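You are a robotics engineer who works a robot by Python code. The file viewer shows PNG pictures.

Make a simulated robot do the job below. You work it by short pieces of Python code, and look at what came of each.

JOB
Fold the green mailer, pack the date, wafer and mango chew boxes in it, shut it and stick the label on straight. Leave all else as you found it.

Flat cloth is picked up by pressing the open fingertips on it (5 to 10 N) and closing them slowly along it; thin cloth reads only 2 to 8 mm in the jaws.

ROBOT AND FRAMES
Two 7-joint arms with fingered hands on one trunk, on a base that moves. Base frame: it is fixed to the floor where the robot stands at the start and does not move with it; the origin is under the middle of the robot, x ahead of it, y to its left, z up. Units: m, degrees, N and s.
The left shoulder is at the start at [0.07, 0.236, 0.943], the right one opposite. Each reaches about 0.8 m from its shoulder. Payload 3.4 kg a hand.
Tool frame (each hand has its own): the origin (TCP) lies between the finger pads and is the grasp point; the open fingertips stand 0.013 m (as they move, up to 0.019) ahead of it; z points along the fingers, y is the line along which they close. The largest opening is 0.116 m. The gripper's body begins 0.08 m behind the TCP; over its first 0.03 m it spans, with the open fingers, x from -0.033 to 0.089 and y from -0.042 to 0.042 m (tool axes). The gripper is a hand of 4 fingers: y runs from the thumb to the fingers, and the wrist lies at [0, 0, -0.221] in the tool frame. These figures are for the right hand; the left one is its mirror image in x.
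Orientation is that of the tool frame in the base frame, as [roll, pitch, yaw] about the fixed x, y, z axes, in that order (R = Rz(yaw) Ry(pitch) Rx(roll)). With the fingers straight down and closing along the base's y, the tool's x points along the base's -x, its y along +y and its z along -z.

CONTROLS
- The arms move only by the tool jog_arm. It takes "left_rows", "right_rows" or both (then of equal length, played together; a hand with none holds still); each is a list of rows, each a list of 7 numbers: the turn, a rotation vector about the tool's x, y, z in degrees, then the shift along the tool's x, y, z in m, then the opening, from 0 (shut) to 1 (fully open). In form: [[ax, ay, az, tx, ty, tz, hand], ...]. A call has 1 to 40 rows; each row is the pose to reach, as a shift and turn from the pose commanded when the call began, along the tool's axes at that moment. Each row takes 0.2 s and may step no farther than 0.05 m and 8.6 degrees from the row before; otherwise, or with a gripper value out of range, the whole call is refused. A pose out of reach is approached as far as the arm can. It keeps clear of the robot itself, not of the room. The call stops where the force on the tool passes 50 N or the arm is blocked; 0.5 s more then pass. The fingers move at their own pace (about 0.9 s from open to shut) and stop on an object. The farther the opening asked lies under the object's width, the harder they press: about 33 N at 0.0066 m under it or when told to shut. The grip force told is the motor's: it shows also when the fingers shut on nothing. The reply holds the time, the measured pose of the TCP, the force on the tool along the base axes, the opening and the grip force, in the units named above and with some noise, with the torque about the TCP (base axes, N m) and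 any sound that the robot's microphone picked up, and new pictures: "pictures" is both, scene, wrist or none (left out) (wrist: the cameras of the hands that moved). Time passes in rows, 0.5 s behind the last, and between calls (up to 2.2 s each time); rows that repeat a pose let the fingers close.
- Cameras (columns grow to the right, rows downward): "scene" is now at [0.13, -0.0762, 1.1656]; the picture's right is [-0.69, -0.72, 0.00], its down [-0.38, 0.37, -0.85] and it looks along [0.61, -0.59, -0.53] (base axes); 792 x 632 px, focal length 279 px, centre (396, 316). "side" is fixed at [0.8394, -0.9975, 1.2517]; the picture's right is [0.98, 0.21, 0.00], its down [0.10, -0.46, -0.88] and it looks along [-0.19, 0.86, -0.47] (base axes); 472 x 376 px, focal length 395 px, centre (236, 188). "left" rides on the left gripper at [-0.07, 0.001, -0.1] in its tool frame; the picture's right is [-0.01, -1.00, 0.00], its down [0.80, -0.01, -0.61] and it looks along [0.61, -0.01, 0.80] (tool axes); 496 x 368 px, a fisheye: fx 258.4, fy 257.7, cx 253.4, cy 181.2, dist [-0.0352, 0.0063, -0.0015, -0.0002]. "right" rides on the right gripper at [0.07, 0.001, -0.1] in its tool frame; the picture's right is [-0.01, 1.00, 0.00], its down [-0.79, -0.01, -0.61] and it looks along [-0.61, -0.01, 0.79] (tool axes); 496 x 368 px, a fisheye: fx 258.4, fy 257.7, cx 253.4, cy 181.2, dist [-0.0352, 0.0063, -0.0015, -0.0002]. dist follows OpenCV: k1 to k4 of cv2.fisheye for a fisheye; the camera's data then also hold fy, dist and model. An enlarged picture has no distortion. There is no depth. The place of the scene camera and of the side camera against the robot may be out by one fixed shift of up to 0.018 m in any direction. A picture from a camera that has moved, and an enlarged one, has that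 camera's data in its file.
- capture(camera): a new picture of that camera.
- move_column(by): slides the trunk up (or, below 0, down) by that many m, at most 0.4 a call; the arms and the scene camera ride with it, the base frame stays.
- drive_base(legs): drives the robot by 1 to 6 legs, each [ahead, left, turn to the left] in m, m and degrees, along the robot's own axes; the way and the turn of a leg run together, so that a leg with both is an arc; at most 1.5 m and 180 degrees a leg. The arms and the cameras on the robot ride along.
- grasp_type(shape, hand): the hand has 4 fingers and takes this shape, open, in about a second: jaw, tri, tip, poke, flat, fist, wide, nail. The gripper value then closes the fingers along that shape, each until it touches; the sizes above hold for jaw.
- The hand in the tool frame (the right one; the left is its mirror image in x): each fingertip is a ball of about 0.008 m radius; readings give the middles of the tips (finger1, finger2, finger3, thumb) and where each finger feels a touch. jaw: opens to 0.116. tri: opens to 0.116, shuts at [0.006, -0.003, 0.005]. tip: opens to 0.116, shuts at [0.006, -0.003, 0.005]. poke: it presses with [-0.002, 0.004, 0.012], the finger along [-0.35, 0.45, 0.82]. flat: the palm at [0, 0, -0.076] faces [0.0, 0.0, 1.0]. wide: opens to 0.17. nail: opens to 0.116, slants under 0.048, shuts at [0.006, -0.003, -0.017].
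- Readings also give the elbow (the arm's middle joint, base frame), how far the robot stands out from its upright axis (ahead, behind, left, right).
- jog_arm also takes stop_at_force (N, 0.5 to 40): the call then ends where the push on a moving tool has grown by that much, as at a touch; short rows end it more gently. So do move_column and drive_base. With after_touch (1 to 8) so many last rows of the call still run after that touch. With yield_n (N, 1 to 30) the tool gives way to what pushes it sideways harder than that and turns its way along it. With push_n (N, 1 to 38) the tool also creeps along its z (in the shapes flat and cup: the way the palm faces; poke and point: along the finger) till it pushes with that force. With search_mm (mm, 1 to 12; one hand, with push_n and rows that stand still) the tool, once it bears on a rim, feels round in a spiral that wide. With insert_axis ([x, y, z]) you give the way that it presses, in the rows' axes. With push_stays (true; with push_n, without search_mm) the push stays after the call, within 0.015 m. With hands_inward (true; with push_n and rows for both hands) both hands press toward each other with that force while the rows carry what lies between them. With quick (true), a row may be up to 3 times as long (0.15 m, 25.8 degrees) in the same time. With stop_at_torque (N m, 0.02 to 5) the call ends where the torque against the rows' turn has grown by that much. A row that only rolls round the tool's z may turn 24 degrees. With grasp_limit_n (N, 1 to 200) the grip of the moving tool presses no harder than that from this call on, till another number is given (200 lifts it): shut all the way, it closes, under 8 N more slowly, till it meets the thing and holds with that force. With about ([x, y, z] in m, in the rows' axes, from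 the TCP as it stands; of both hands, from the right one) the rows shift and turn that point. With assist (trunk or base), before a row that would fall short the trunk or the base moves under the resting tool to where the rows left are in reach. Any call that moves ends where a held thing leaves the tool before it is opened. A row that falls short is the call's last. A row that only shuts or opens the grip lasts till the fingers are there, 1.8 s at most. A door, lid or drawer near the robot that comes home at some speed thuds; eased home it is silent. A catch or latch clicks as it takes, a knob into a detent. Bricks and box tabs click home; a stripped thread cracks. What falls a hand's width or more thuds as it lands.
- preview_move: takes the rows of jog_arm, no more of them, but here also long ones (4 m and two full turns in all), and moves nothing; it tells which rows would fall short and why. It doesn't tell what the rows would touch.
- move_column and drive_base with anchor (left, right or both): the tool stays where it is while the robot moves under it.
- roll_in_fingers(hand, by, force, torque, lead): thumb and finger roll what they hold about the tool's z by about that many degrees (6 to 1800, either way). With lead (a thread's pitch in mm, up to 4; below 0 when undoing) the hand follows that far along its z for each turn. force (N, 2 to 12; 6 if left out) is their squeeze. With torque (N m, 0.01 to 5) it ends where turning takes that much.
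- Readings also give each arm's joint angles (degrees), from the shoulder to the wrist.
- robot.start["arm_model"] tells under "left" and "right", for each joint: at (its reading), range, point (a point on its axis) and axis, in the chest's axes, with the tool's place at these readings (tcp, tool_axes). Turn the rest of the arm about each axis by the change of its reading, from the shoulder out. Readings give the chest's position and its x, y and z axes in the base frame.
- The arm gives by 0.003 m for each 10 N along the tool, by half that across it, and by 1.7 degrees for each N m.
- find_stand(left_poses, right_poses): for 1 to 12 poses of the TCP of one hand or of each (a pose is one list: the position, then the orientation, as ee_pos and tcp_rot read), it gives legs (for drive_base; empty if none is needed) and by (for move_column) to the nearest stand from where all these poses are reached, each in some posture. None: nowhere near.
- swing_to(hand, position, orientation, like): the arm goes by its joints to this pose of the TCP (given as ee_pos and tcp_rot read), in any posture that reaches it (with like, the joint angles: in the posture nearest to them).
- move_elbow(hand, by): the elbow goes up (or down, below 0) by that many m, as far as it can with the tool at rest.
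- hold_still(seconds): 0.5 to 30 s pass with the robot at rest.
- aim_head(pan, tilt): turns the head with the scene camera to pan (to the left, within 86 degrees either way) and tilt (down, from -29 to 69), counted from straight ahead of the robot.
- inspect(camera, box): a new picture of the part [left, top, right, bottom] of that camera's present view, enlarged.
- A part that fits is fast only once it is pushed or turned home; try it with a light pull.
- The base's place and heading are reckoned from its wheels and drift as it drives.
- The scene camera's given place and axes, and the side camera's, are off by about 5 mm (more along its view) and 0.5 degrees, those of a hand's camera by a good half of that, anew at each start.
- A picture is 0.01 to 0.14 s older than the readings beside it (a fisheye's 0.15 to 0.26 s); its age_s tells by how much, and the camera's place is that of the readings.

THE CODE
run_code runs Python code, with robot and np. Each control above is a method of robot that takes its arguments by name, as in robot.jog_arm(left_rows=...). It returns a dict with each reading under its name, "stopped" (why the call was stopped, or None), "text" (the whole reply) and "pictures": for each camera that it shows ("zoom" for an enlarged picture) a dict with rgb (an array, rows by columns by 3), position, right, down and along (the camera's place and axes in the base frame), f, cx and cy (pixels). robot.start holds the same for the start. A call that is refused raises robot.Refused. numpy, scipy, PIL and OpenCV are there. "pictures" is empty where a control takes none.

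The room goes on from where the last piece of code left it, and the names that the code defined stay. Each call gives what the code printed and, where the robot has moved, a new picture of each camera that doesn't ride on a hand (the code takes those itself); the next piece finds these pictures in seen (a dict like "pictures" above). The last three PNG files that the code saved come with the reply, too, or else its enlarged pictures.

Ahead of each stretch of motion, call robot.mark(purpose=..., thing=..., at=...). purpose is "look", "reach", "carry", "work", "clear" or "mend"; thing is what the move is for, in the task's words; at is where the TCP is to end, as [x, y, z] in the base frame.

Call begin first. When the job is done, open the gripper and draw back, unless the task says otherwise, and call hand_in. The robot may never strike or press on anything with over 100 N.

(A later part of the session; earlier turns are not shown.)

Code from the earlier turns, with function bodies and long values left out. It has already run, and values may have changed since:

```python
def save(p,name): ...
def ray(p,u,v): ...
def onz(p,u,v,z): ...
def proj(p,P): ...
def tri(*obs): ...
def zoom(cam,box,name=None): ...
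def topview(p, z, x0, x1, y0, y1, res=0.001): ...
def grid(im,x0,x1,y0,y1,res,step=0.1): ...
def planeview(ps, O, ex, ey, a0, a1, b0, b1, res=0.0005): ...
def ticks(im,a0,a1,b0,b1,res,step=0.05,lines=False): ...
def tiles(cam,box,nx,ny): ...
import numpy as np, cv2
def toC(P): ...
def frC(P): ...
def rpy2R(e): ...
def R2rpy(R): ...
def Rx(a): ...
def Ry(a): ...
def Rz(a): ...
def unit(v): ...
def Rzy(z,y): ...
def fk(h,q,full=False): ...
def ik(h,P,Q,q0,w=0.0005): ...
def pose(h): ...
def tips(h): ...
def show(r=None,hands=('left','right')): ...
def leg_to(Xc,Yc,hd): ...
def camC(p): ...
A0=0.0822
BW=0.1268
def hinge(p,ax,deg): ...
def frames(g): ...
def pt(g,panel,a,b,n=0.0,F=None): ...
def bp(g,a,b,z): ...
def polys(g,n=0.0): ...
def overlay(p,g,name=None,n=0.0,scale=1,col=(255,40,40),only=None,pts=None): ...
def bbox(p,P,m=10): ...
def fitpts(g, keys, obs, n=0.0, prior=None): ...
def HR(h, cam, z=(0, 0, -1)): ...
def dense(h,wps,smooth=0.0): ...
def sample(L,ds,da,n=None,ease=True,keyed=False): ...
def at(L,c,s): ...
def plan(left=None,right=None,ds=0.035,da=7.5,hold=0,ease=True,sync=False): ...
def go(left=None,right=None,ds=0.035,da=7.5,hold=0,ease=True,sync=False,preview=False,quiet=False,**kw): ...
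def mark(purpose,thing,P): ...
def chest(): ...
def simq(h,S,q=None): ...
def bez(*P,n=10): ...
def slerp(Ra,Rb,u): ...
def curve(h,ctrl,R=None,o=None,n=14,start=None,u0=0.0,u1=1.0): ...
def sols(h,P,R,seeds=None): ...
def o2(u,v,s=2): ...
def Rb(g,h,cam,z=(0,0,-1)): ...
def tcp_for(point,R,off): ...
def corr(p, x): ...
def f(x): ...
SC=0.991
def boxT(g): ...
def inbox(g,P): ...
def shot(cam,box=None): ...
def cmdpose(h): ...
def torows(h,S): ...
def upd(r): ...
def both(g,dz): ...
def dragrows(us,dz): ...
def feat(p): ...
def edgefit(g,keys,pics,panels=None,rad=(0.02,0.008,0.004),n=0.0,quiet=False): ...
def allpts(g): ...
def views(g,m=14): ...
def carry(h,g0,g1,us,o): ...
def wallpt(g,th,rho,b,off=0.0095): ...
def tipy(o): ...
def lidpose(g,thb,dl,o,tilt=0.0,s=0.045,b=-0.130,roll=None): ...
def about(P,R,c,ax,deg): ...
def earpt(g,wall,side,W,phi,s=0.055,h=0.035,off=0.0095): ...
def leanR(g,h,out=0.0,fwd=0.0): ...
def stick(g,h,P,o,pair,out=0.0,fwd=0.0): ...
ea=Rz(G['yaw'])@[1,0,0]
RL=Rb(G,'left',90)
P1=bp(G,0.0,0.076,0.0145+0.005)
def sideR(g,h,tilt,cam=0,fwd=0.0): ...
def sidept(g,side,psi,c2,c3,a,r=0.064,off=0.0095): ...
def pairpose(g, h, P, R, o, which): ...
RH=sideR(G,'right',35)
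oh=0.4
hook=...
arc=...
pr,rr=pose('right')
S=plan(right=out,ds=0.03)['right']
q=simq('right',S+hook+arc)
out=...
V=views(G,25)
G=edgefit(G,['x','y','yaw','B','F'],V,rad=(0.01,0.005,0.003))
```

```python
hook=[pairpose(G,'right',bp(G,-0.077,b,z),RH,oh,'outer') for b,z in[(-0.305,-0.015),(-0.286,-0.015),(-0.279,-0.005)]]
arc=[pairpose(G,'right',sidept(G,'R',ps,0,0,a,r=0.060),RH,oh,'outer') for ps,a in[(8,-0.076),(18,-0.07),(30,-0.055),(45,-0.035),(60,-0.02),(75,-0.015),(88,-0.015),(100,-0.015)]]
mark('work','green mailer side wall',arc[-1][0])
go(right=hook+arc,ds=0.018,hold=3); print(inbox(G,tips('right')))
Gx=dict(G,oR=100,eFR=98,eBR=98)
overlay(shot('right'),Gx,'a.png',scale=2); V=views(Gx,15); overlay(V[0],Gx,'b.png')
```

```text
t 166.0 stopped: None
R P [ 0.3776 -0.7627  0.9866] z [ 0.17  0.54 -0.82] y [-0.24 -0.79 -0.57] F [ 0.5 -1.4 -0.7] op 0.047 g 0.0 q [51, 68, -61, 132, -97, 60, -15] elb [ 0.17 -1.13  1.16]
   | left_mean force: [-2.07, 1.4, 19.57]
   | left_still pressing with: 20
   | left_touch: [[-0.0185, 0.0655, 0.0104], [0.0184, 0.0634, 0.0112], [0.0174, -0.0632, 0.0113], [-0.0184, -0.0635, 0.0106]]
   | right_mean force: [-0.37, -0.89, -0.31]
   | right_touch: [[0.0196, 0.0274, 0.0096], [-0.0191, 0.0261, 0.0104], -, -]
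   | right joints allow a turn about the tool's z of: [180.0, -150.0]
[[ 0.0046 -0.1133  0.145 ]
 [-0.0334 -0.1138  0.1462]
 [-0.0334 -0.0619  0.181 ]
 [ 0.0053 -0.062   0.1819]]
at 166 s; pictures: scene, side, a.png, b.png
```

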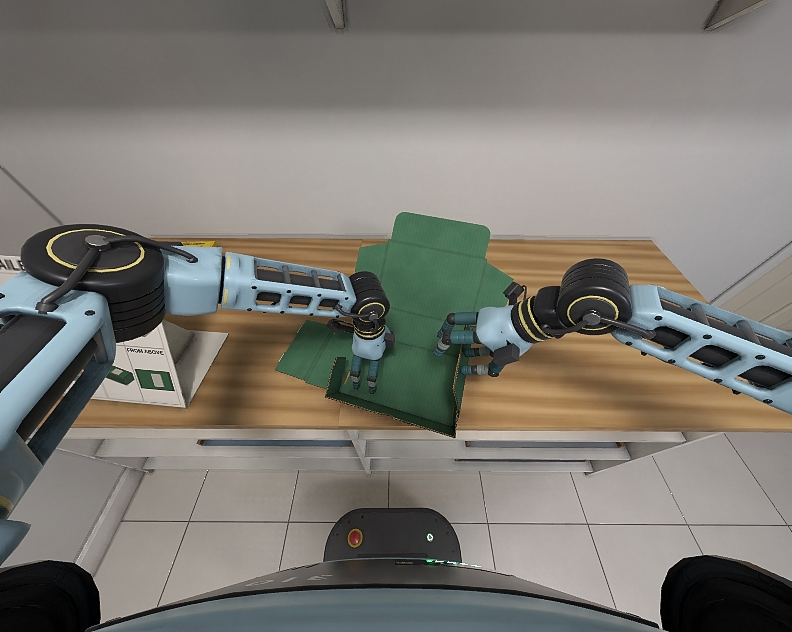

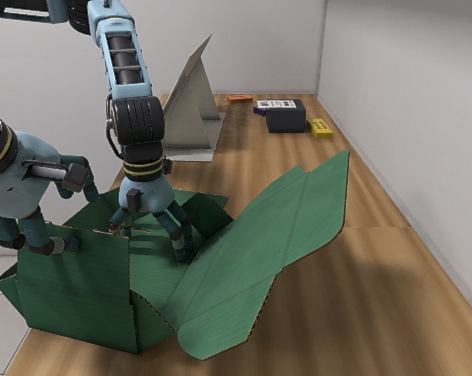

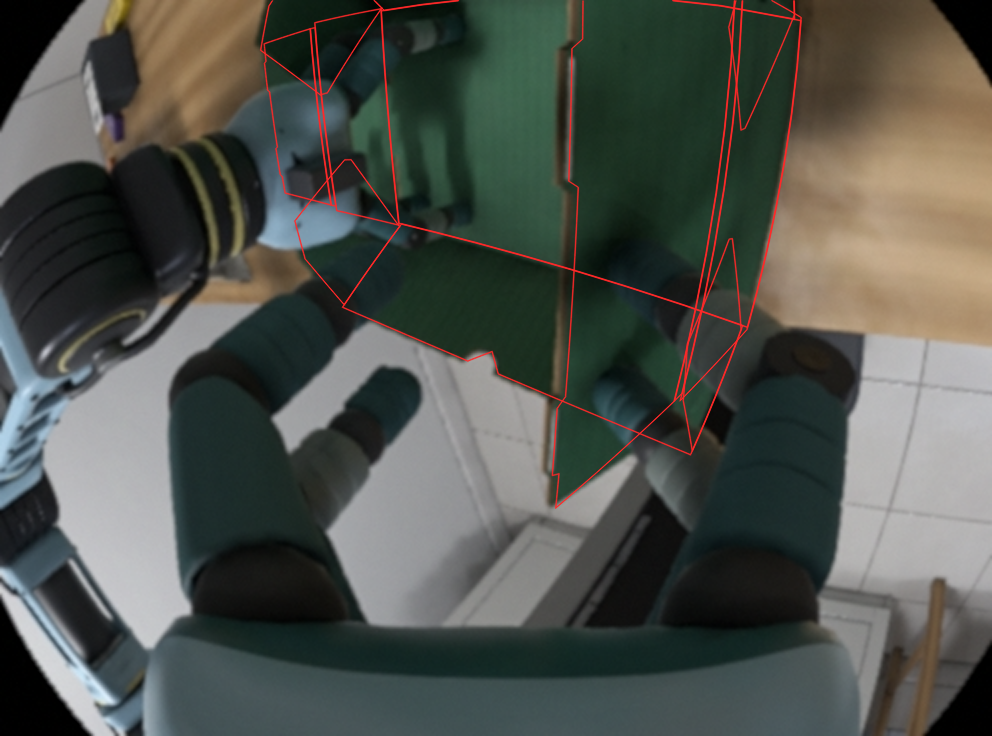

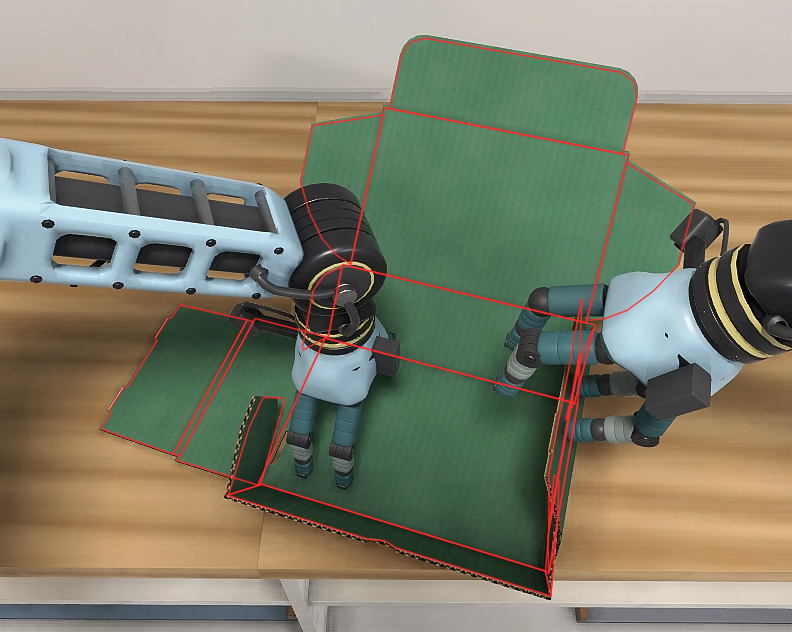

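```python
arc2=[pairpose(G,'right',sidept(G,'R',102,c,0,-0.015,r=0.060),RH,oh,'outer') for c in(8,18,28,38)]
mark('work','green mailer side wall',arc2[-1][0])
go(right=arc2,ds=0.010,hold=3); print(inbox(G,tips('right')))
Gx=dict(G,oR=102,sR=38,eFR=100,eBR=100)
overlay(shot('right'),Gx,'a.png',scale=2,only=['oR','sR','iR','base']); overlay(shot('side',[0,180,230,376]),Gx,'b.png',scale=2,only=['oR','sR','iR','base'])
sc=shot('scene'); overlay(shot('scene',bbox(sc,np.array([bp(G,0.1,-0.16,0.15),bp(G,-0.12,-0.16,0),bp(G,0.1,0,0.1),bp(G,-0.12,0,0.1)]),10)),Gx,'c.png',only=['base'])
```

```text
t 168.1 stopped: None
R P [ 0.3897 -0.7196  0.9714] z [ 0.16  0.55 -0.82] y [-0.23 -0.79 -0.57] F [-0.4 -1.3  0.6] op 0.0465 g 0.1 q [51, 58, -64, 128, -105, 61, -10] elb [ 0.2  -1.1   1.13]
   | left_mean force: [-0.17, 1.83, 18.86]
   | left_still pressing with: 20
   | left_touch: [[-0.0191, 0.0638, 0.0108], [0.0175, 0.0623, 0.011], [0.0187, -0.0617, 0.0106], [-0.0195, -0.0641, 0.011]]
   | right_mean force: [0.04, -0.85, 1.43]
   | right_touch: [[0.0208, 0.0327, 0.0129], -, -, -]
   | right joints allow a turn about the tool's z of: [220.0, -160.0]
[[ 0.0045 -0.0678  0.1292]
 [-0.0341 -0.0687  0.1307]
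 [-0.0345 -0.017   0.1659]
 [ 0.0041 -0.0168  0.1667]]
at 168 s; pictures: scene, side, a.png, b.png, c.png
```

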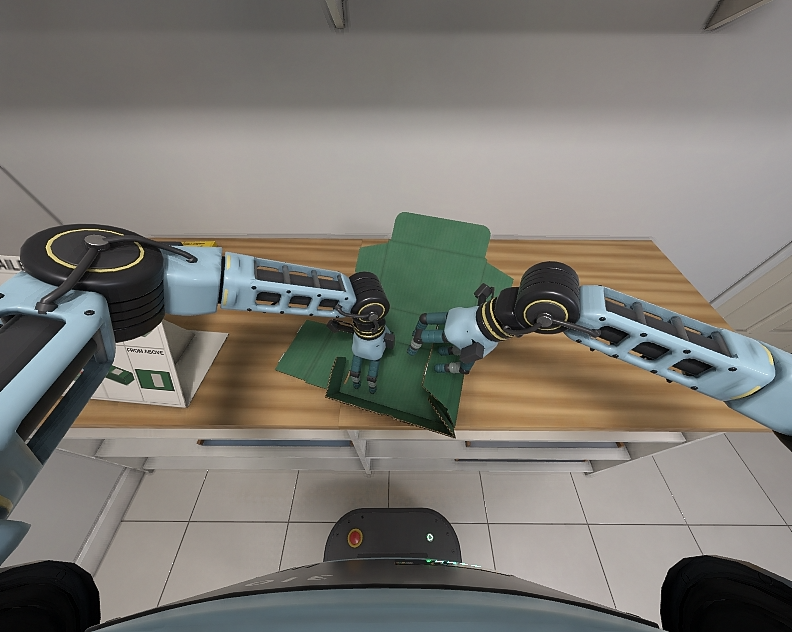

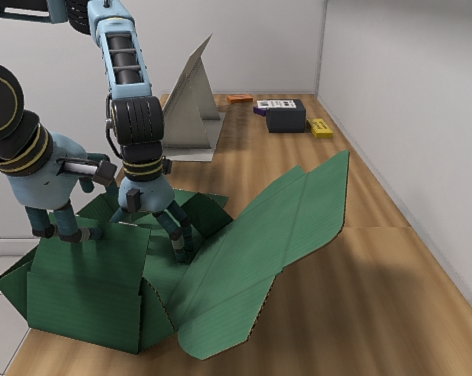

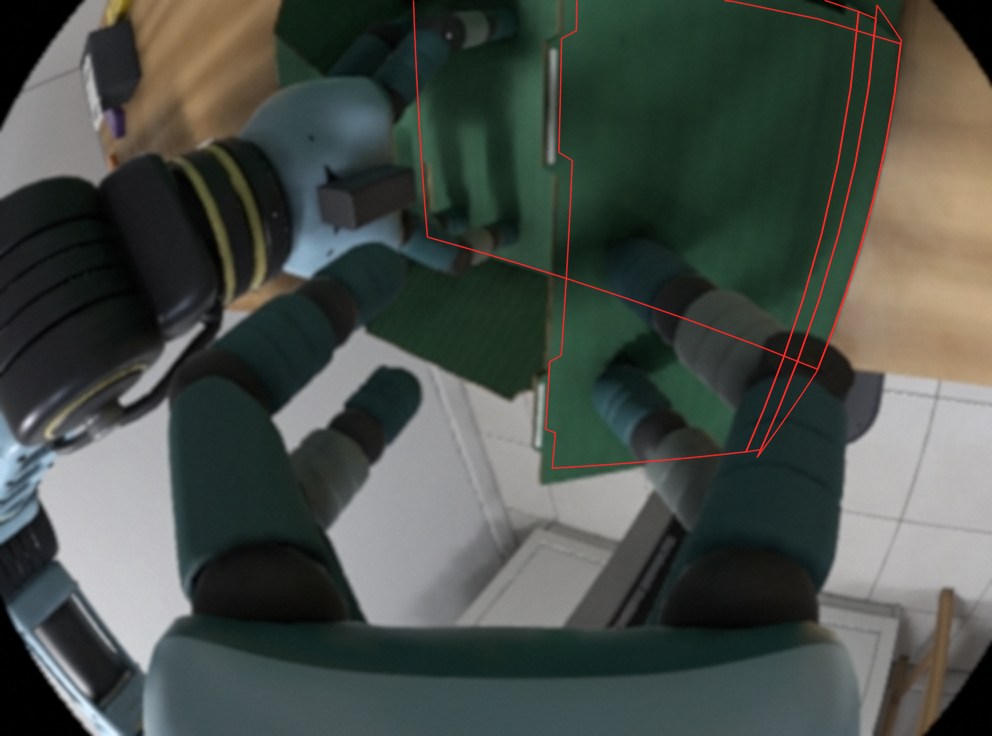

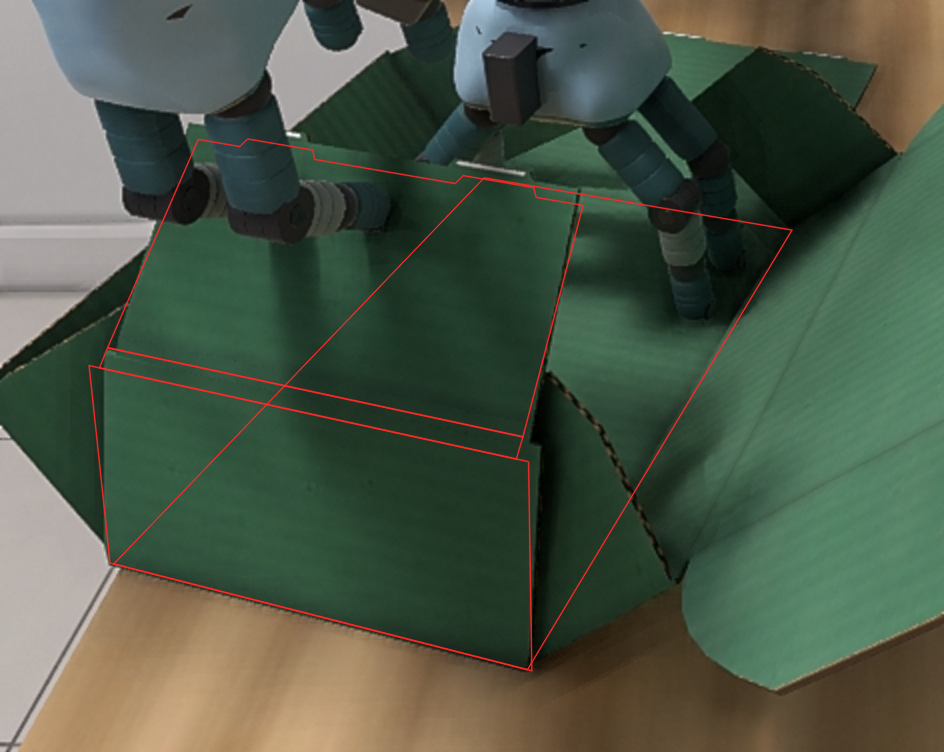

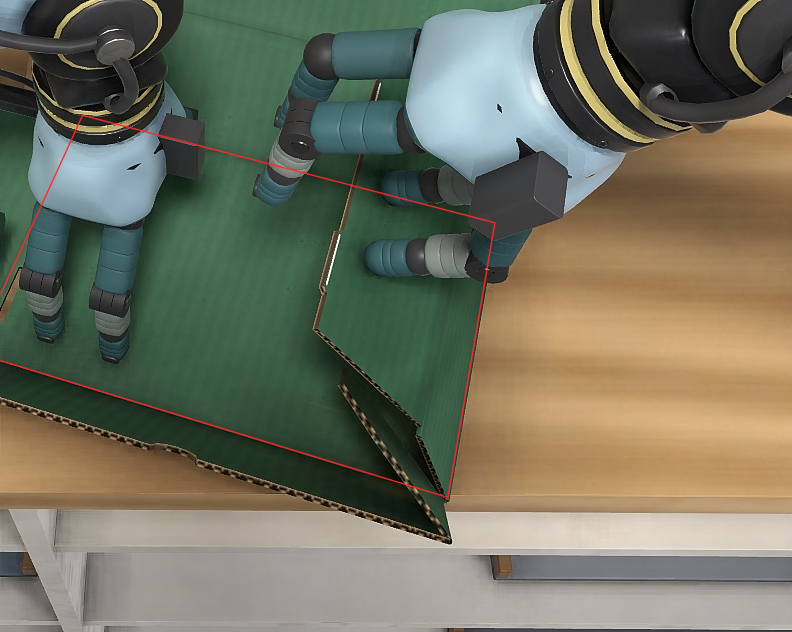

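```python
Zs=shot('side',[0,180,230,376]); sc=shot('scene'); Zc=shot('scene',bbox(sc,np.array([bp(G,0.1,-0.16,0.15),bp(G,-0.12,-0.16,0),bp(G,0.1,0,0.1),bp(G,-0.12,0,0.1)]),10))
obs=[(Zs,'oR',-0.0838,-0.2088,*o2(104,352)),(Zs,'oR',0.0838,-0.2088,*o2(540,446)),(Zs,'iR',-0.0765,-0.2928,*o2(189,125)),(Zs,'iR',0.0765,-0.2928,*o2(581,190)),(Zc,'iR',-0.0765,-0.2928,316,327),(Zc,'oR',-0.0838,-0.2088,418,436),(Zc,'eFR',-0.1425,-0.205,342,384),(Zc,'F',-0.1607,-BW,449,542),(Zs,'eBR',0.1425,-0.205,*o2(547,374))]
Gx=fitpts(dict(Gx,iR=10,sR=10),['oR','sR','iR','eFR','F'],obs[:-1])
overlay(Zc,Gx,'a.png',only=['oR','sR','iR','eFR','F'])
save(shot('scene',[425,385,470,440]),'b.png')
```

```text
{'oR': 108.3971, 'sR': 1.975, 'iR': 22.6596, 'eFR': 141.3222, 'F': 57.8651} res mm [2.  1.  1.3 0.6 0.9 1.9 0.2 0.7]
at 168 s; pictures: a.png, b.png
```

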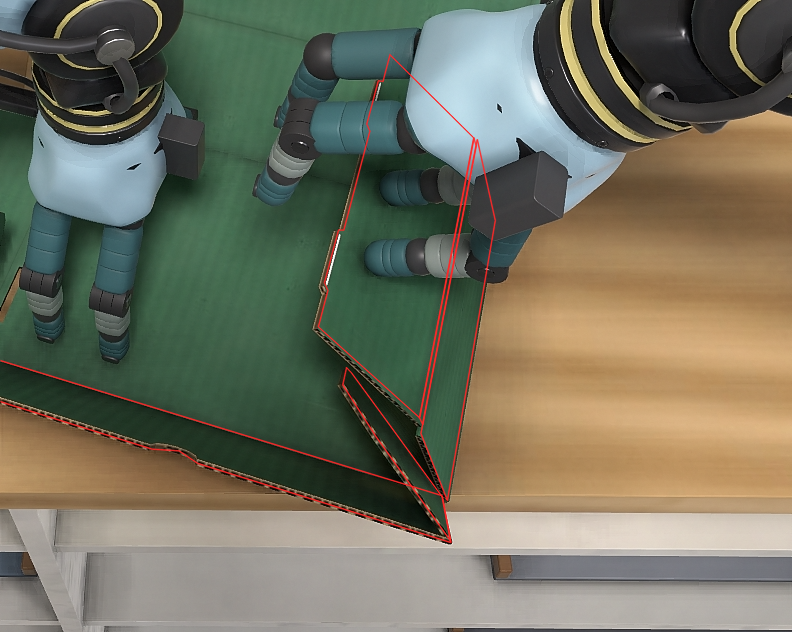

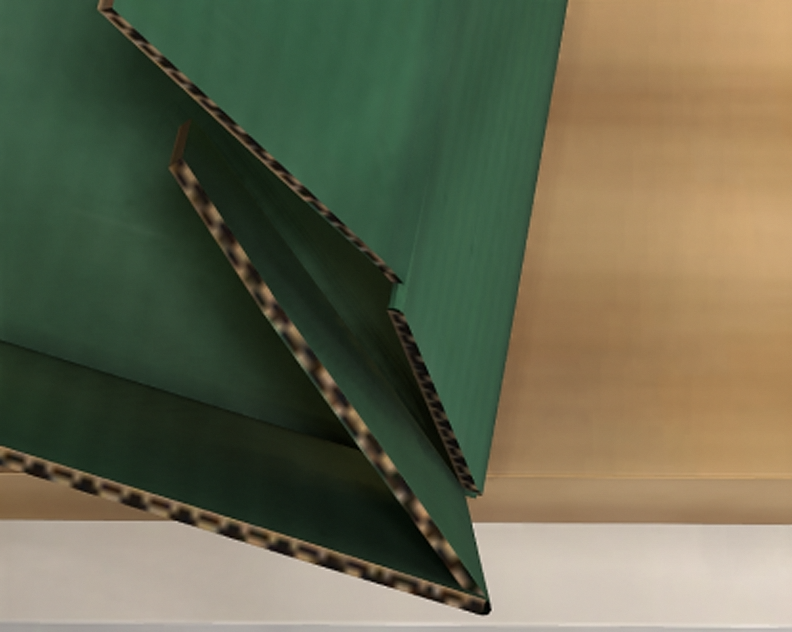

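```python
wp=[pairpose(G,'right',sidept(G,'R',ps,c/2,c/2,-0.01,r=r_),sideR(G,'right',ti,0,fw),oo,'outer') for ps,c,r_,ti,fw,oo in[(103,22,0.060,32,1,0.4),(96,18,0.060,24,3,0.4),(88,16,0.058,14,6,0.35),(81,15,0.055,5,9,0.25),(78,14,0.053,0,10,0.12)]]
fin=pairpose(G,'right',sidept(G,'R',78,7,7,-0.01,r=0.053),sideR(G,'right',0,0,10),0.02,'outer')
r=go(right=wp,preview=True)
mark('work','green mailer side wall',fin[0])
go(right=wp+[fin],ds=0.014,quiet=True)
go(right=[(fin[0],fin[1],0.0)],hold=2,grasp_limit_n=20); print(inbox(G,tips('right')))
Gx=dict(G,oR=78,sR=7,iR=7,eFR=87,eBR=87); V=views(Gx,15); overlay(V[0],Gx,'a.png'); overlay(shot('side',[0,150,280,376]),Gx,'b.png',scale=2)
```

```text
6 rows; every row is in reach
right fingertips at the last pose, as now bent (base frame): [[0.567, -0.732, 0.961], [0.53, -0.73, 0.955], [0.533, -0.668, 0.955], [0.57, -0.67, 0.962]]
t 172.6 stopped: None
R P [ 0.3647 -0.8158  0.964 ] z [ 0.17 -0.05 -0.98] y [-0.29 -0.96 -0.  ] F [0.3 0.1 1.2] op 0.0126 g 20.4 q [62, 54, -72, 133, -115, 97, 2] elb [ 0.23 -1.09  1.15]
   | left_mean force: [-0.69, 1.47, 19.37]
   | left_still pressing with: 20
   | left_touch: [[-0.0185, 0.0635, 0.0113], [0.0178, 0.0641, 0.0115], [0.0183, -0.0631, 0.0114], [-0.019, -0.0641, 0.0103]]
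   | right_mean force: [1.44, -0.13, 0.55]
   | right_touch: [[0.0185, 0.001, 0.0007], [-0.0189, -0.0002, 0.0005], [-0.0196, -0.0031, 0.0003], [0.0194, -0.0016, 0.0016]]
   | right joints allow a turn about the tool's z of: [180.0, -180.0]
[[ 0.0076 -0.1509  0.1458]
 [-0.0297 -0.1498  0.1398]
 [-0.0293 -0.1373  0.1398]
 [ 0.0078 -0.1367  0.1458]]
at 173 s; pictures: scene, side, a.png, b.png
```

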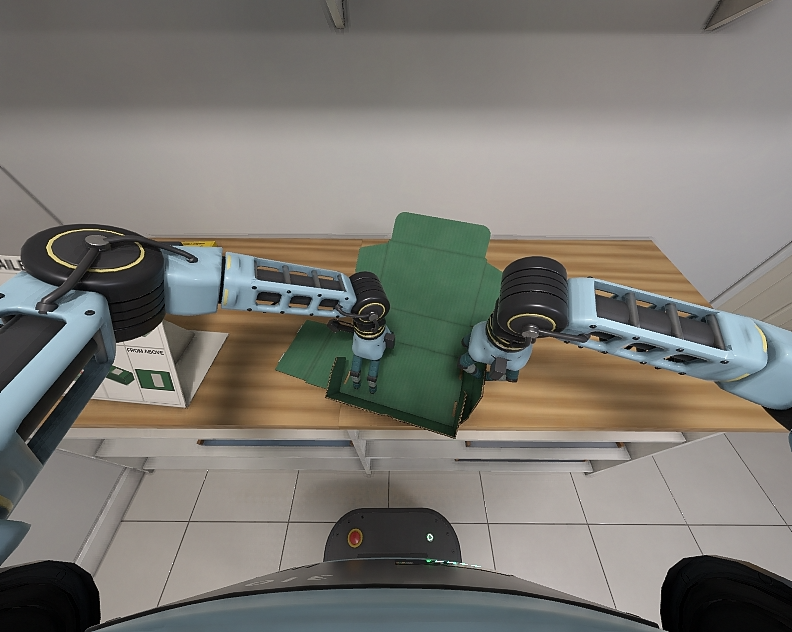

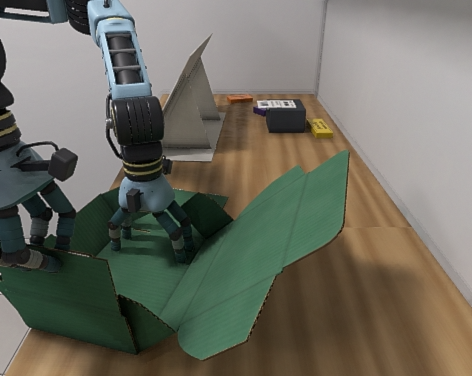

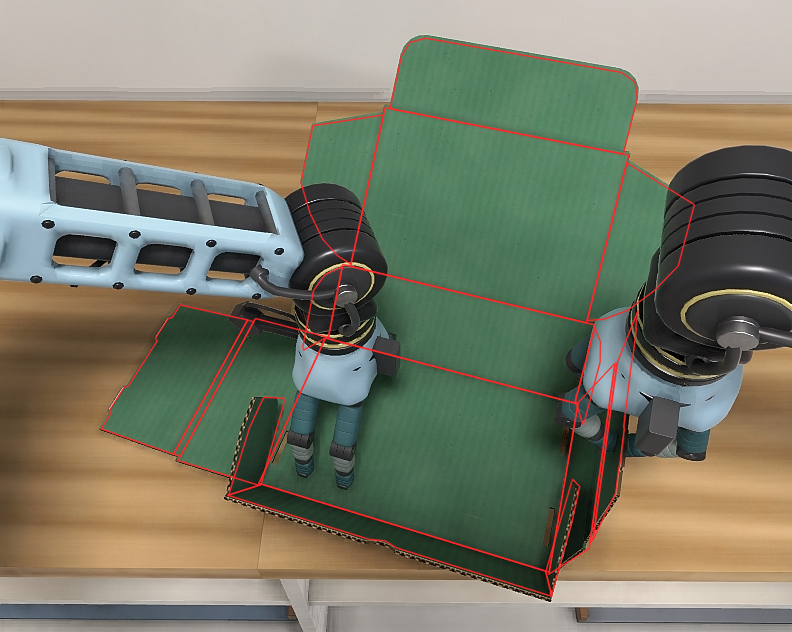

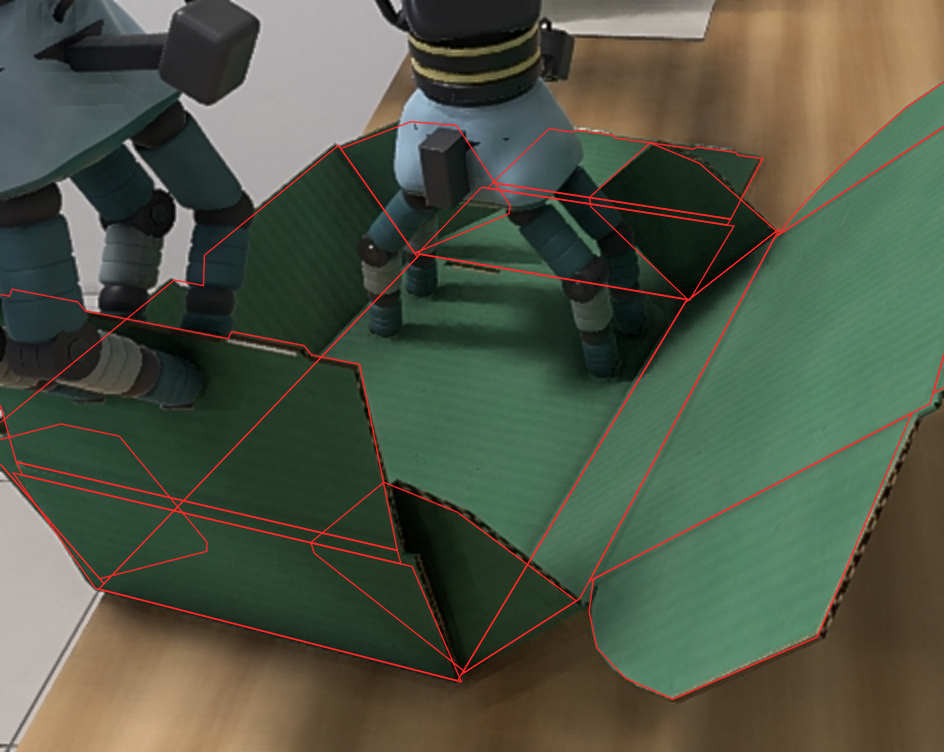

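```python
G.update(oR=78,sR=7,iR=7,eFR=87,eBR=92)
def sig(o): return np.interp(o,[0,0.2,0.5,1.0],[40,33,18,-3])
def halfsep(o,back=0.027): return tipy(o)+back*np.tan(np.radians(sig(o)))
def earfinger(wall,lean,s,clear=0.0):
    H=0.0763-0.066*s+0.009+clear; f=np.radians(lean); a=A0-s*np.cos(f)+H*np.sin(f); z=s*np.sin(f)+H*np.cos(f)
    return np.array([a if wall=='B' else -a,z])
def oprime(g,Pf,Pn,tilt=8,back=0.027):
    d=np.linalg.norm(Pn-Pf)/2*SC; os_=np.linspace(0,1,101); o=float(np.interp(d,[halfsep(x,back) for x in os_],os_))
    yb=np.array([Pn[0]-Pf[0],0,Pn[1]-Pf[1]]); zb=np.array([0,-np.cos(np.radians(tilt)),-np.sin(np.radians(tilt))])
    y=unit(yb); zb=unit(zb-y*(zb@y)); R=Rz(g['yaw'])@np.stack([np.cross(y,zb),y,zb],1)
    M=(Pf+Pn)/2; return tcp_for(bp(g,M[0],BW,M[1]),R,[0.019,0,0.005-back]),R,o
def far_only(Pf,zn): return Pf,np.array([Pf[0]-np.sqrt(0.130**2-(zn-Pf[1])**2),zn])
seq=[far_only(earfinger('B',44,0.034,0.025),0.125),far_only(earfinger('B',44,0.034,0.006),0.113),far_only(earfinger('B',38,0.036),0.112),far_only(earfinger('B',28,0.039),0.112),far_only(earfinger('B',18,0.042),0.111),far_only(earfinger('B',9,0.044),0.108),
(earfinger('B',6,0.045),earfinger('F',29,0.041,0.003)),(earfinger('B',5,0.0455),earfinger('F',23,0.042)),(earfinger('B',4.5,0.046),earfinger('F',16,0.044)),(earfinger('B',4,0.0465),earfinger('F',9,0.046)),(earfinger('B',4,0.047),earfinger('F',4,0.047))]
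OP=[oprime(G,*s) for s in seq]
for s,p in zip(seq,OP): print(s[0].round(3),s[1].round(3),inbox(G,p[0]).round(3),round(p[2],2))
print(OP[0][1])
pl,rl=pose('left')
outL=[(pl+[0,0,0.06],rl,0.9),(bp(G,0.005,0.075,0.125),slerp(rl,OP[0][1],0.15),0.9),(bp(G,0.02,0.085,0.15),slerp(rl,OP[0][1],0.5),1.0),(bp(G,0.04,0.10,0.15),slerp(rl,OP[0][1],0.85),1.0),OP[0]]
S=plan(left=outL)['left']; q=simq('left',S+OP)
for i in (5,len(S)-1,-6,-1): print(q[i][0].round(0),round(q[i][1],4),q[i][3].round(2))
go(left=outL+OP[1:],preview=True)
```

```text
[0.133 0.101] [0.005 0.125] [[0.065 0.107 0.092]] 1.0
[0.12  0.088] [-0.008  0.113] [[0.052 0.107 0.079]] 1.0
[0.105 0.088] [-0.023  0.112] [[0.037 0.107 0.078]] 1.0
[0.087 0.091] [-0.042  0.112] [[0.019 0.107 0.08 ]] 1.0
[0.068 0.091] [-0.061  0.111] [[0.    0.107 0.079]] 1.0
[0.052 0.088] [-0.077  0.108] [[-0.016  0.107  0.076]] 1.0
[0.046 0.087] [-0.088  0.095] [[-0.022  0.107  0.069]] 1.0
[0.044 0.086] [-0.076  0.092] [[-0.017  0.107  0.067]] 0.87
[0.043 0.086] [-0.063  0.091] [[-0.011  0.107  0.066]] 0.68
[0.042 0.085] [-0.05   0.088] [[-0.005  0.107  0.065]] 0.48
[0.041 0.085] [-0.041  0.085] [[-0.     0.107  0.063]] 0.33
[[ 0.133  -0.9415 -0.3098]
 [-0.1831  0.2838 -0.9412]
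 [ 0.9741  0.1819 -0.1346]]
[  88.   34. -100.   89.  -66.   64.   33.] 0.0 [ 0.3  -0.28  1.21]
[ 60.   8. -78.  11. -28.  97. -19.] 0.0077 [ 0.3 -0.4  1.1]
[ 50.  33. -77.  54. -27.  82. -18.] 0.0 [ 0.24 -0.29  1.07]
[ 50.  27. -76.  45. -29.  85. -28.] 0.0 [ 0.25 -0.31  1.07]
20 rows; left hand would fall short: row 14 (row 14: the arm is stretched; short by 0.019 m and 3.0 degrees; another posture of the arm reaches the last pose; with assist the robot looks for a place from which the rows are in reach)
left fingertips at the last pose, as now bent (base frame): [[0.512, -0.453, 0.862], [0.511, -0.459, 0.9], [0.631, -0.465, 0.9], [0.631, -0.46, 0.862]]
at 173 s; pictures: scene, side
```

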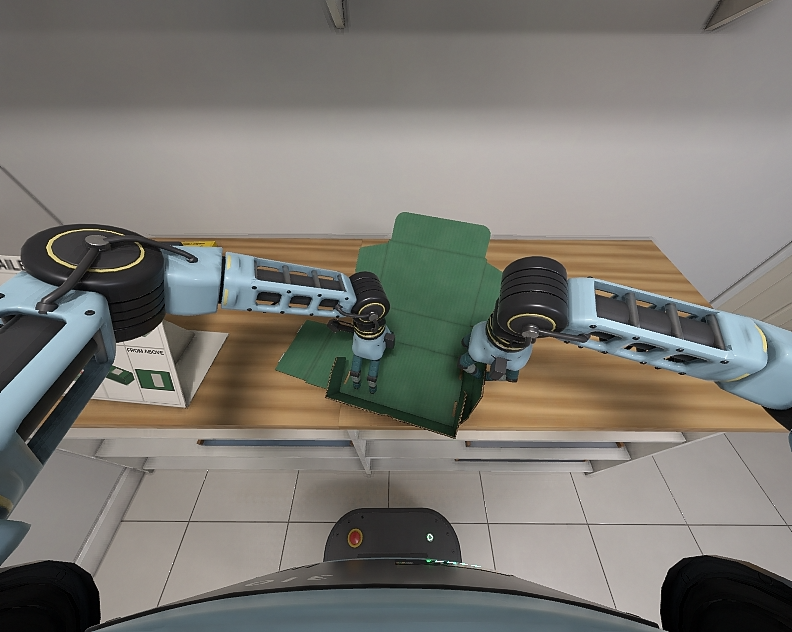

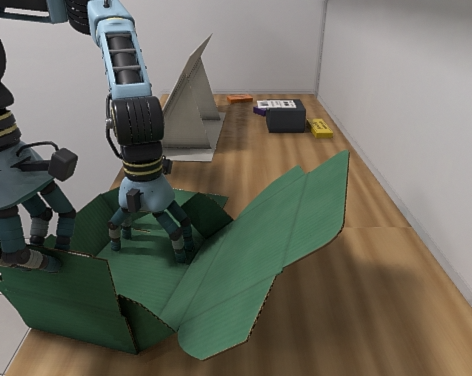

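```python
def oprime(g,Pf,Pn,tilt=8,back=0.027,yw=0.0):
    d=np.linalg.norm(Pn-Pf)/2*SC; os_=np.linspace(0,1,101); o=float(np.interp(d,[halfsep(x,back) for x in os_],os_))
    yb=np.array([Pn[0]-Pf[0],0,Pn[1]-Pf[1]]); zb=np.array([0,-np.cos(np.radians(tilt)),-np.sin(np.radians(tilt))])
    y=unit(yb); zb=unit(zb-y*(zb@y)); R=Rz(g['yaw']+yw)@np.stack([np.cross(y,zb),y,zb],1)
    return tcp_for(bp(g,Pf[0],BW,Pf[1]),R,[-0.019,-halfsep(o,back),0.005-back]),R,o
OP=[oprime(G,*s,tilt=t,yw=yw) for s,t,yw in zip(seq,[13,12,11,10,9,8,8,8,8,8,8],[9,7,5,3,1,0,0,0,0,0,0])]
for s,p in zip(seq,OP): print(inbox(G,p[0]).round(3),round(p[2],2),inbox(G,p[0]+p[1]@[-0.089,0,-0.1]).round(3))
outL=[(pl+[0,0,0.06],rl,0.9),(bp(G,0.005,0.075,0.125),slerp(rl,OP[0][1],0.12),0.9),(bp(G,0.02,0.085,0.16),slerp(rl,OP[0][1],0.45),1.0),(bp(G,0.04,0.105,0.16),slerp(rl,OP[0][1],0.85),1.0),OP[0]]
S=plan(left=outL)['left']; q=simq('left',S+OP)
for i in (5,len(S)-1,-6,-1): print(q[i][0].round(0),round(q[i][1],4),q[i][3].round(2))
for p,r,oo in S: print(inbox(G,p+r@[-0.089,0,-0.09]).round(3),end='')
go(left=outL+OP[1:],preview=True)
```

```text
[[0.076 0.092 0.127]] 1.0 [[0.046 0.207 0.063]]
[[0.062 0.094 0.114]] 1.0 [[0.035 0.209 0.048]]
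[[0.046 0.096 0.114]] 1.0 [[0.023 0.211 0.046]]
[[0.026 0.098 0.117]] 1.0 [[0.009 0.213 0.046]]
[[0.006 0.101 0.117]] 1.0 [[-0.007  0.214  0.044]]
[[-0.01   0.102  0.114]] 1.0 [[-0.022  0.214  0.04 ]]
[[-0.018  0.102  0.106]] 1.0 [[-0.023  0.215  0.032]]
[[-0.015  0.102  0.105]] 0.87 [[-0.019  0.215  0.03 ]]
[[-0.009  0.102  0.104]] 0.68 [[-0.013  0.215  0.03 ]]
[[-0.003  0.102  0.103]] 0.48 [[-0.006  0.215  0.028]]
[[0.    0.102 0.101]] 0.33 [[0.    0.215 0.026]]
[  91.   34. -102.   93.  -69.   63.   39.] 0.0 [ 0.3  -0.28  1.23]
[ 60.  26. -78.  48. -28.  75.  -6.] 0.0 [ 0.28 -0.32  1.1 ]
[ 53.  37. -77.  63. -26.  79. -13.] 0.0 [ 0.24 -0.27  1.09]
[ 52.  34. -76.  58. -28.  80. -22.] 0.0 [ 0.25 -0.29  1.08]
[[0.001 0.166 0.121]][[0.001 0.166 0.155]][[0.002 0.172 0.181]][[0.002 0.181 0.199]][[0.004 0.191 0.196]][[0.006 0.2   0.191]][[0.008 0.207 0.186]][[0.009 0.214 0.175]][[0.011 0.219 0.159]][[0.013 0.222 0.144]][[0.014 0.223 0.129]][[0.018 0.22  0.111]][[0.038 0.205 0.077]][[0.047 0.197 0.06 ]]20 rows; every row is in reach
left fingertips at the last pose, as now bent (base frame): [[0.511, -0.459, 0.9], [0.511, -0.464, 0.938], [0.631, -0.47, 0.937], [0.631, -0.465, 0.9]]
at 173 s; pictures: scene, side
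```

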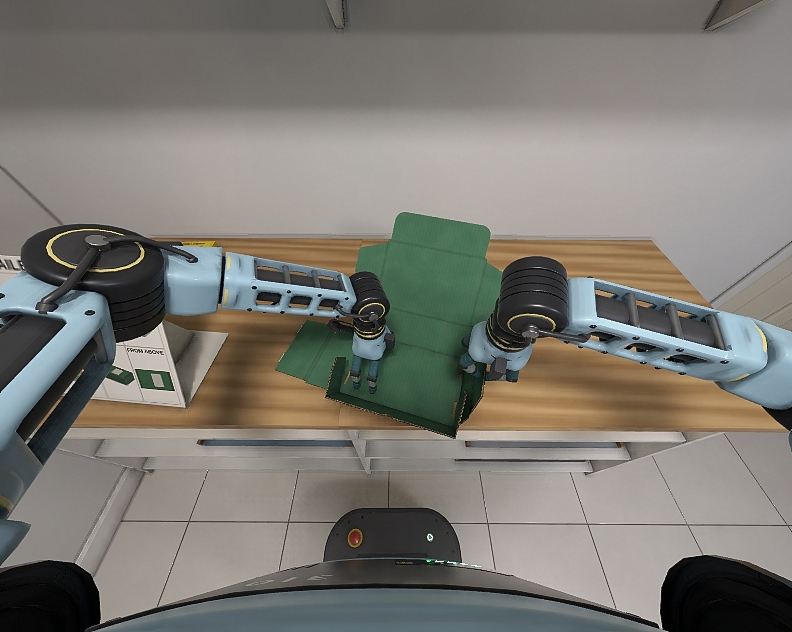

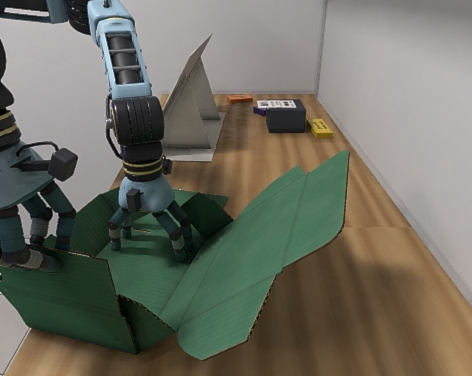

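```python
mark('reach','green mailer ear',OP[1][0])
go(left=outL+OP[1:2],ds=0.028); show(hands=('right',)); print(inbox(G,tips('left')))
V=views(G,15); G=edgefit(G,['x','y','yaw','B','F'],V,rad=(0.01,0.005,0.003)); overlay(V[0],G,'a.png'); overlay(shot('side',[60,150,280,326]),G,'b.png',scale=2); overlay(shot('left'),G,'c.png',scale=2)
```

```text
t 176.5 stopped: None
L P [ 0.5025 -0.6085  0.9316] z [-0.21 -0.96 -0.2 ] y [-0.97  0.17  0.2 ] F [ 1.  -0.5 -0.3] op 0.1161 g 0.2 q [58, 26, -78, 47, -28, 77, -8] elb [ 0.28 -0.32  1.1 ]
   | right_touch: [[0.0192, 0.0, 0.0003], [-0.0195, 0.0, 0.001], [-0.0187, -0.0029, 0.0011], [0.019, -0.0026, 0.0023]]
   | left joints allow a turn about the tool's z of: [170.0, -190.0]
t 176.5 stopped: None
R P [ 0.3656 -0.8152  0.9618] z [ 0.17 -0.05 -0.98] y [-0.29 -0.96 -0.  ] F [-0.9 -0.2  2.4] op 0.0125 g 19.8 q [62, 54, -72, 133, -115, 97, 2] elb [ 0.23 -1.09  1.15]
   | right_touch: [[0.0192, 0.0, 0.0003], [-0.0195, 0.0, 0.001], [-0.0187, -0.0029, 0.0011], [0.019, -0.0026, 0.0023]]
   | left joints allow a turn about the tool's z of: [170.0, -190.0]
[[-0.0057  0.0861  0.1055]
 [ 0.0013  0.0784  0.1413]
 [ 0.1307  0.0954  0.1155]
 [ 0.1222  0.102   0.0786]]
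{'x': 0.4182, 'y': -0.6812, 'yaw': -16.3226, 'B': 46.9136, 'F': 57.8452} n [149, 189] med 0.77
at 176 s; pictures: scene, side, a.png, b.png, c.png
```

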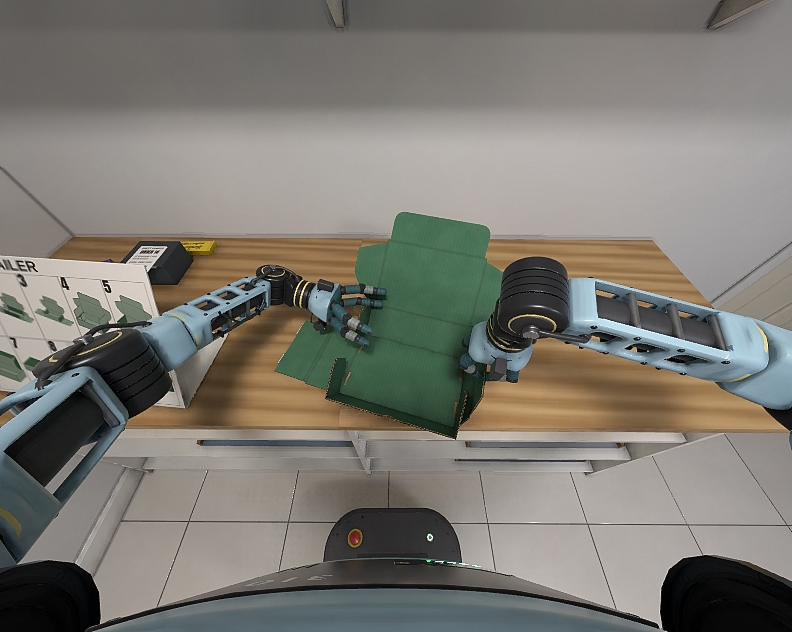

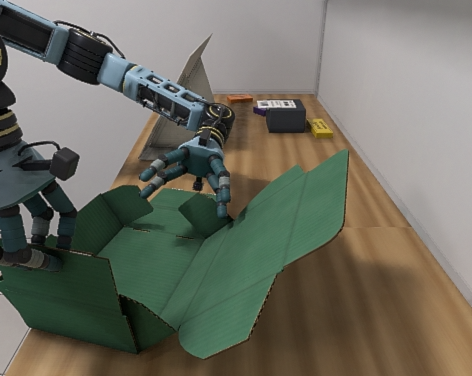

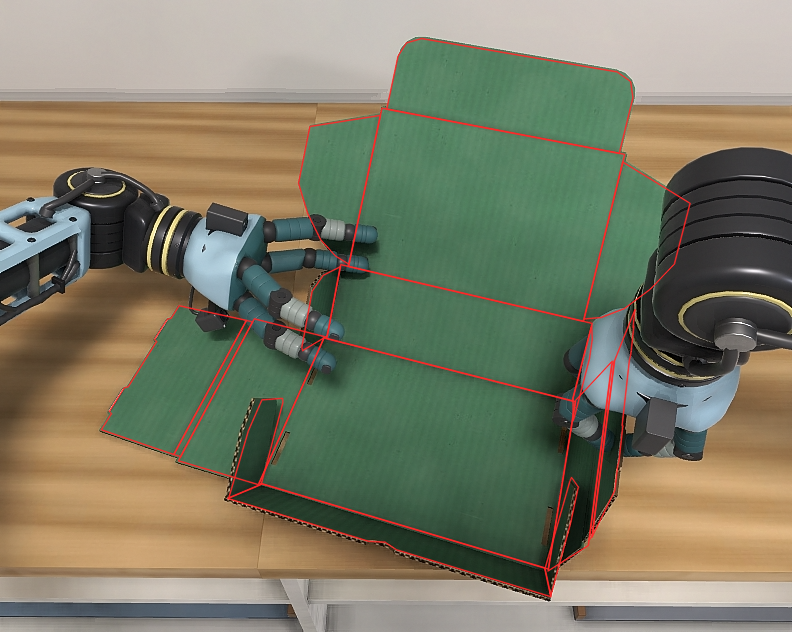

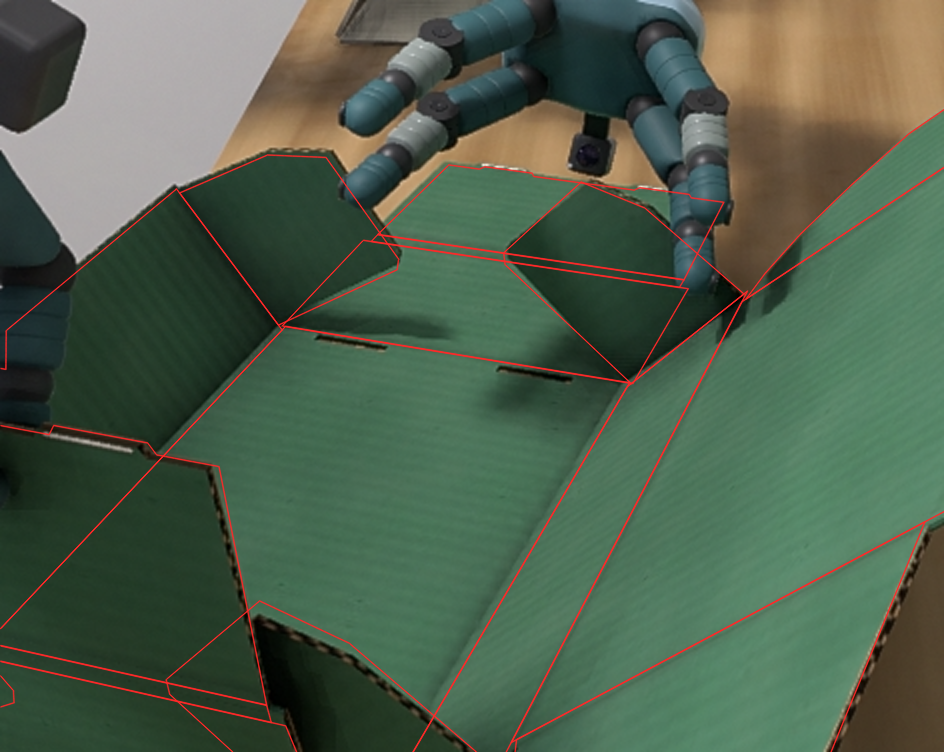

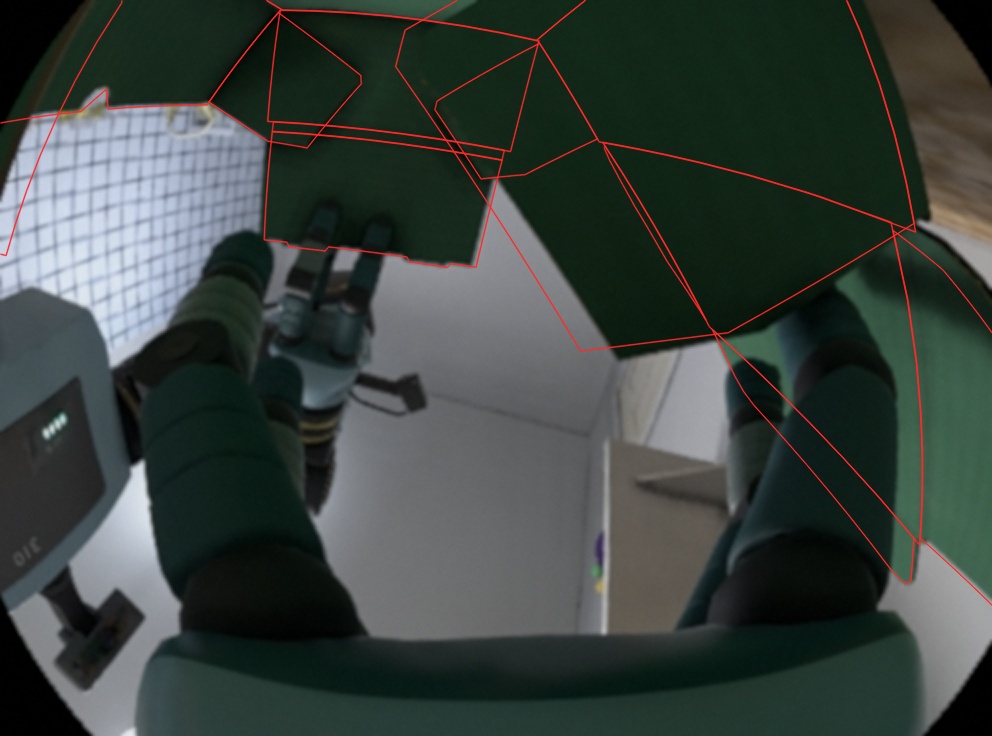

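```python
OP=[oprime(G,*s,tilt=t,yw=yw) for s,t,yw in zip(seq,[13,12,11,10,9,8,8,8,8,8,8],[9,7,5,3,1,0,0,0,0,0,0])]
mark('work','green mailer back wall',OP[-1][0])
go(left=OP[2:7],ds=0.011,hold=2); show(hands=('right',)); print(inbox(G,tips('left')))
Gx=dict(G,B=84); V=views(Gx,15); Gx=edgefit(Gx,['x','y','yaw','B','F','lid'],V,rad=(0.02,0.008,0.003)); overlay(V[0],Gx,'a.png'); overlay(shot('side',[40,130,280,326]),Gx,'b.png',scale=2); overlay(shot('left'),Gx,'c.png',scale=2)
```

```text
t 178.7 stopped: None
L P [ 0.4297 -0.5797  0.9295] z [-0.29 -0.95 -0.14] y [-0.96  0.28  0.06] F [1.7 0.3 5.3] op 0.1161 g 0.1 q [52, 39, -78, 66, -26, 77, -18] elb [ 0.24 -0.27  1.09]
   | left_mean force: [0.91, 0.1, 4.59]
   | left_touch: [[-0.025, 0.0568, -0.0252], -, -, [-0.0265, -0.0578, -0.0252]]
   | right_mean force: [0.58, -0.31, 1.22]
   | right_touch: [[0.0193, 0.0003, 0.0009], [-0.0188, -0.0005, 0.0006], [-0.0187, -0.0035, 0.0007], [0.0182, -0.0032, 0.0021]]
   | left joints allow a turn about the tool's z of: [160.0, -220.0]
t 178.7 stopped: None
R P [ 0.3656 -0.8153  0.9618] z [ 0.17 -0.05 -0.98] y [-0.29 -0.96 -0.  ] F [ 0.4 -0.8  2.8] op 0.0125 g 19.7 q [62, 54, -72, 133, -115, 97, 2] elb [ 0.23 -1.09  1.15]
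   | left_mean force: [0.91, 0.1, 4.59]
   | left_touch: [[-0.025, 0.0568, -0.0252], -, -, [-0.0265, -0.0578, -0.0252]]
   | right_mean force: [0.58, -0.31, 1.22]
   | right_touch: [[0.0193, 0.0003, 0.0009], [-0.0188, -0.0005, 0.0006], [-0.0187, -0.0035, 0.0007], [0.0182, -0.0032, 0.0021]]
   | left joints allow a turn about the tool's z of: [160.0, -220.0]
[[-0.0842  0.0997  0.0943]
 [-0.0832  0.0935  0.1311]
 [ 0.0497  0.094   0.1231]
 [ 0.047   0.0992  0.0851]]
{'x': 0.4157, 'y': -0.68, 'yaw': -15.7265, 'B': 81.0063, 'F': 58.9359, 'lid': -2.4046} n [143, 185] med 0.63
at 179 s; pictures: scene, side, a.png, b.png, c.png
```

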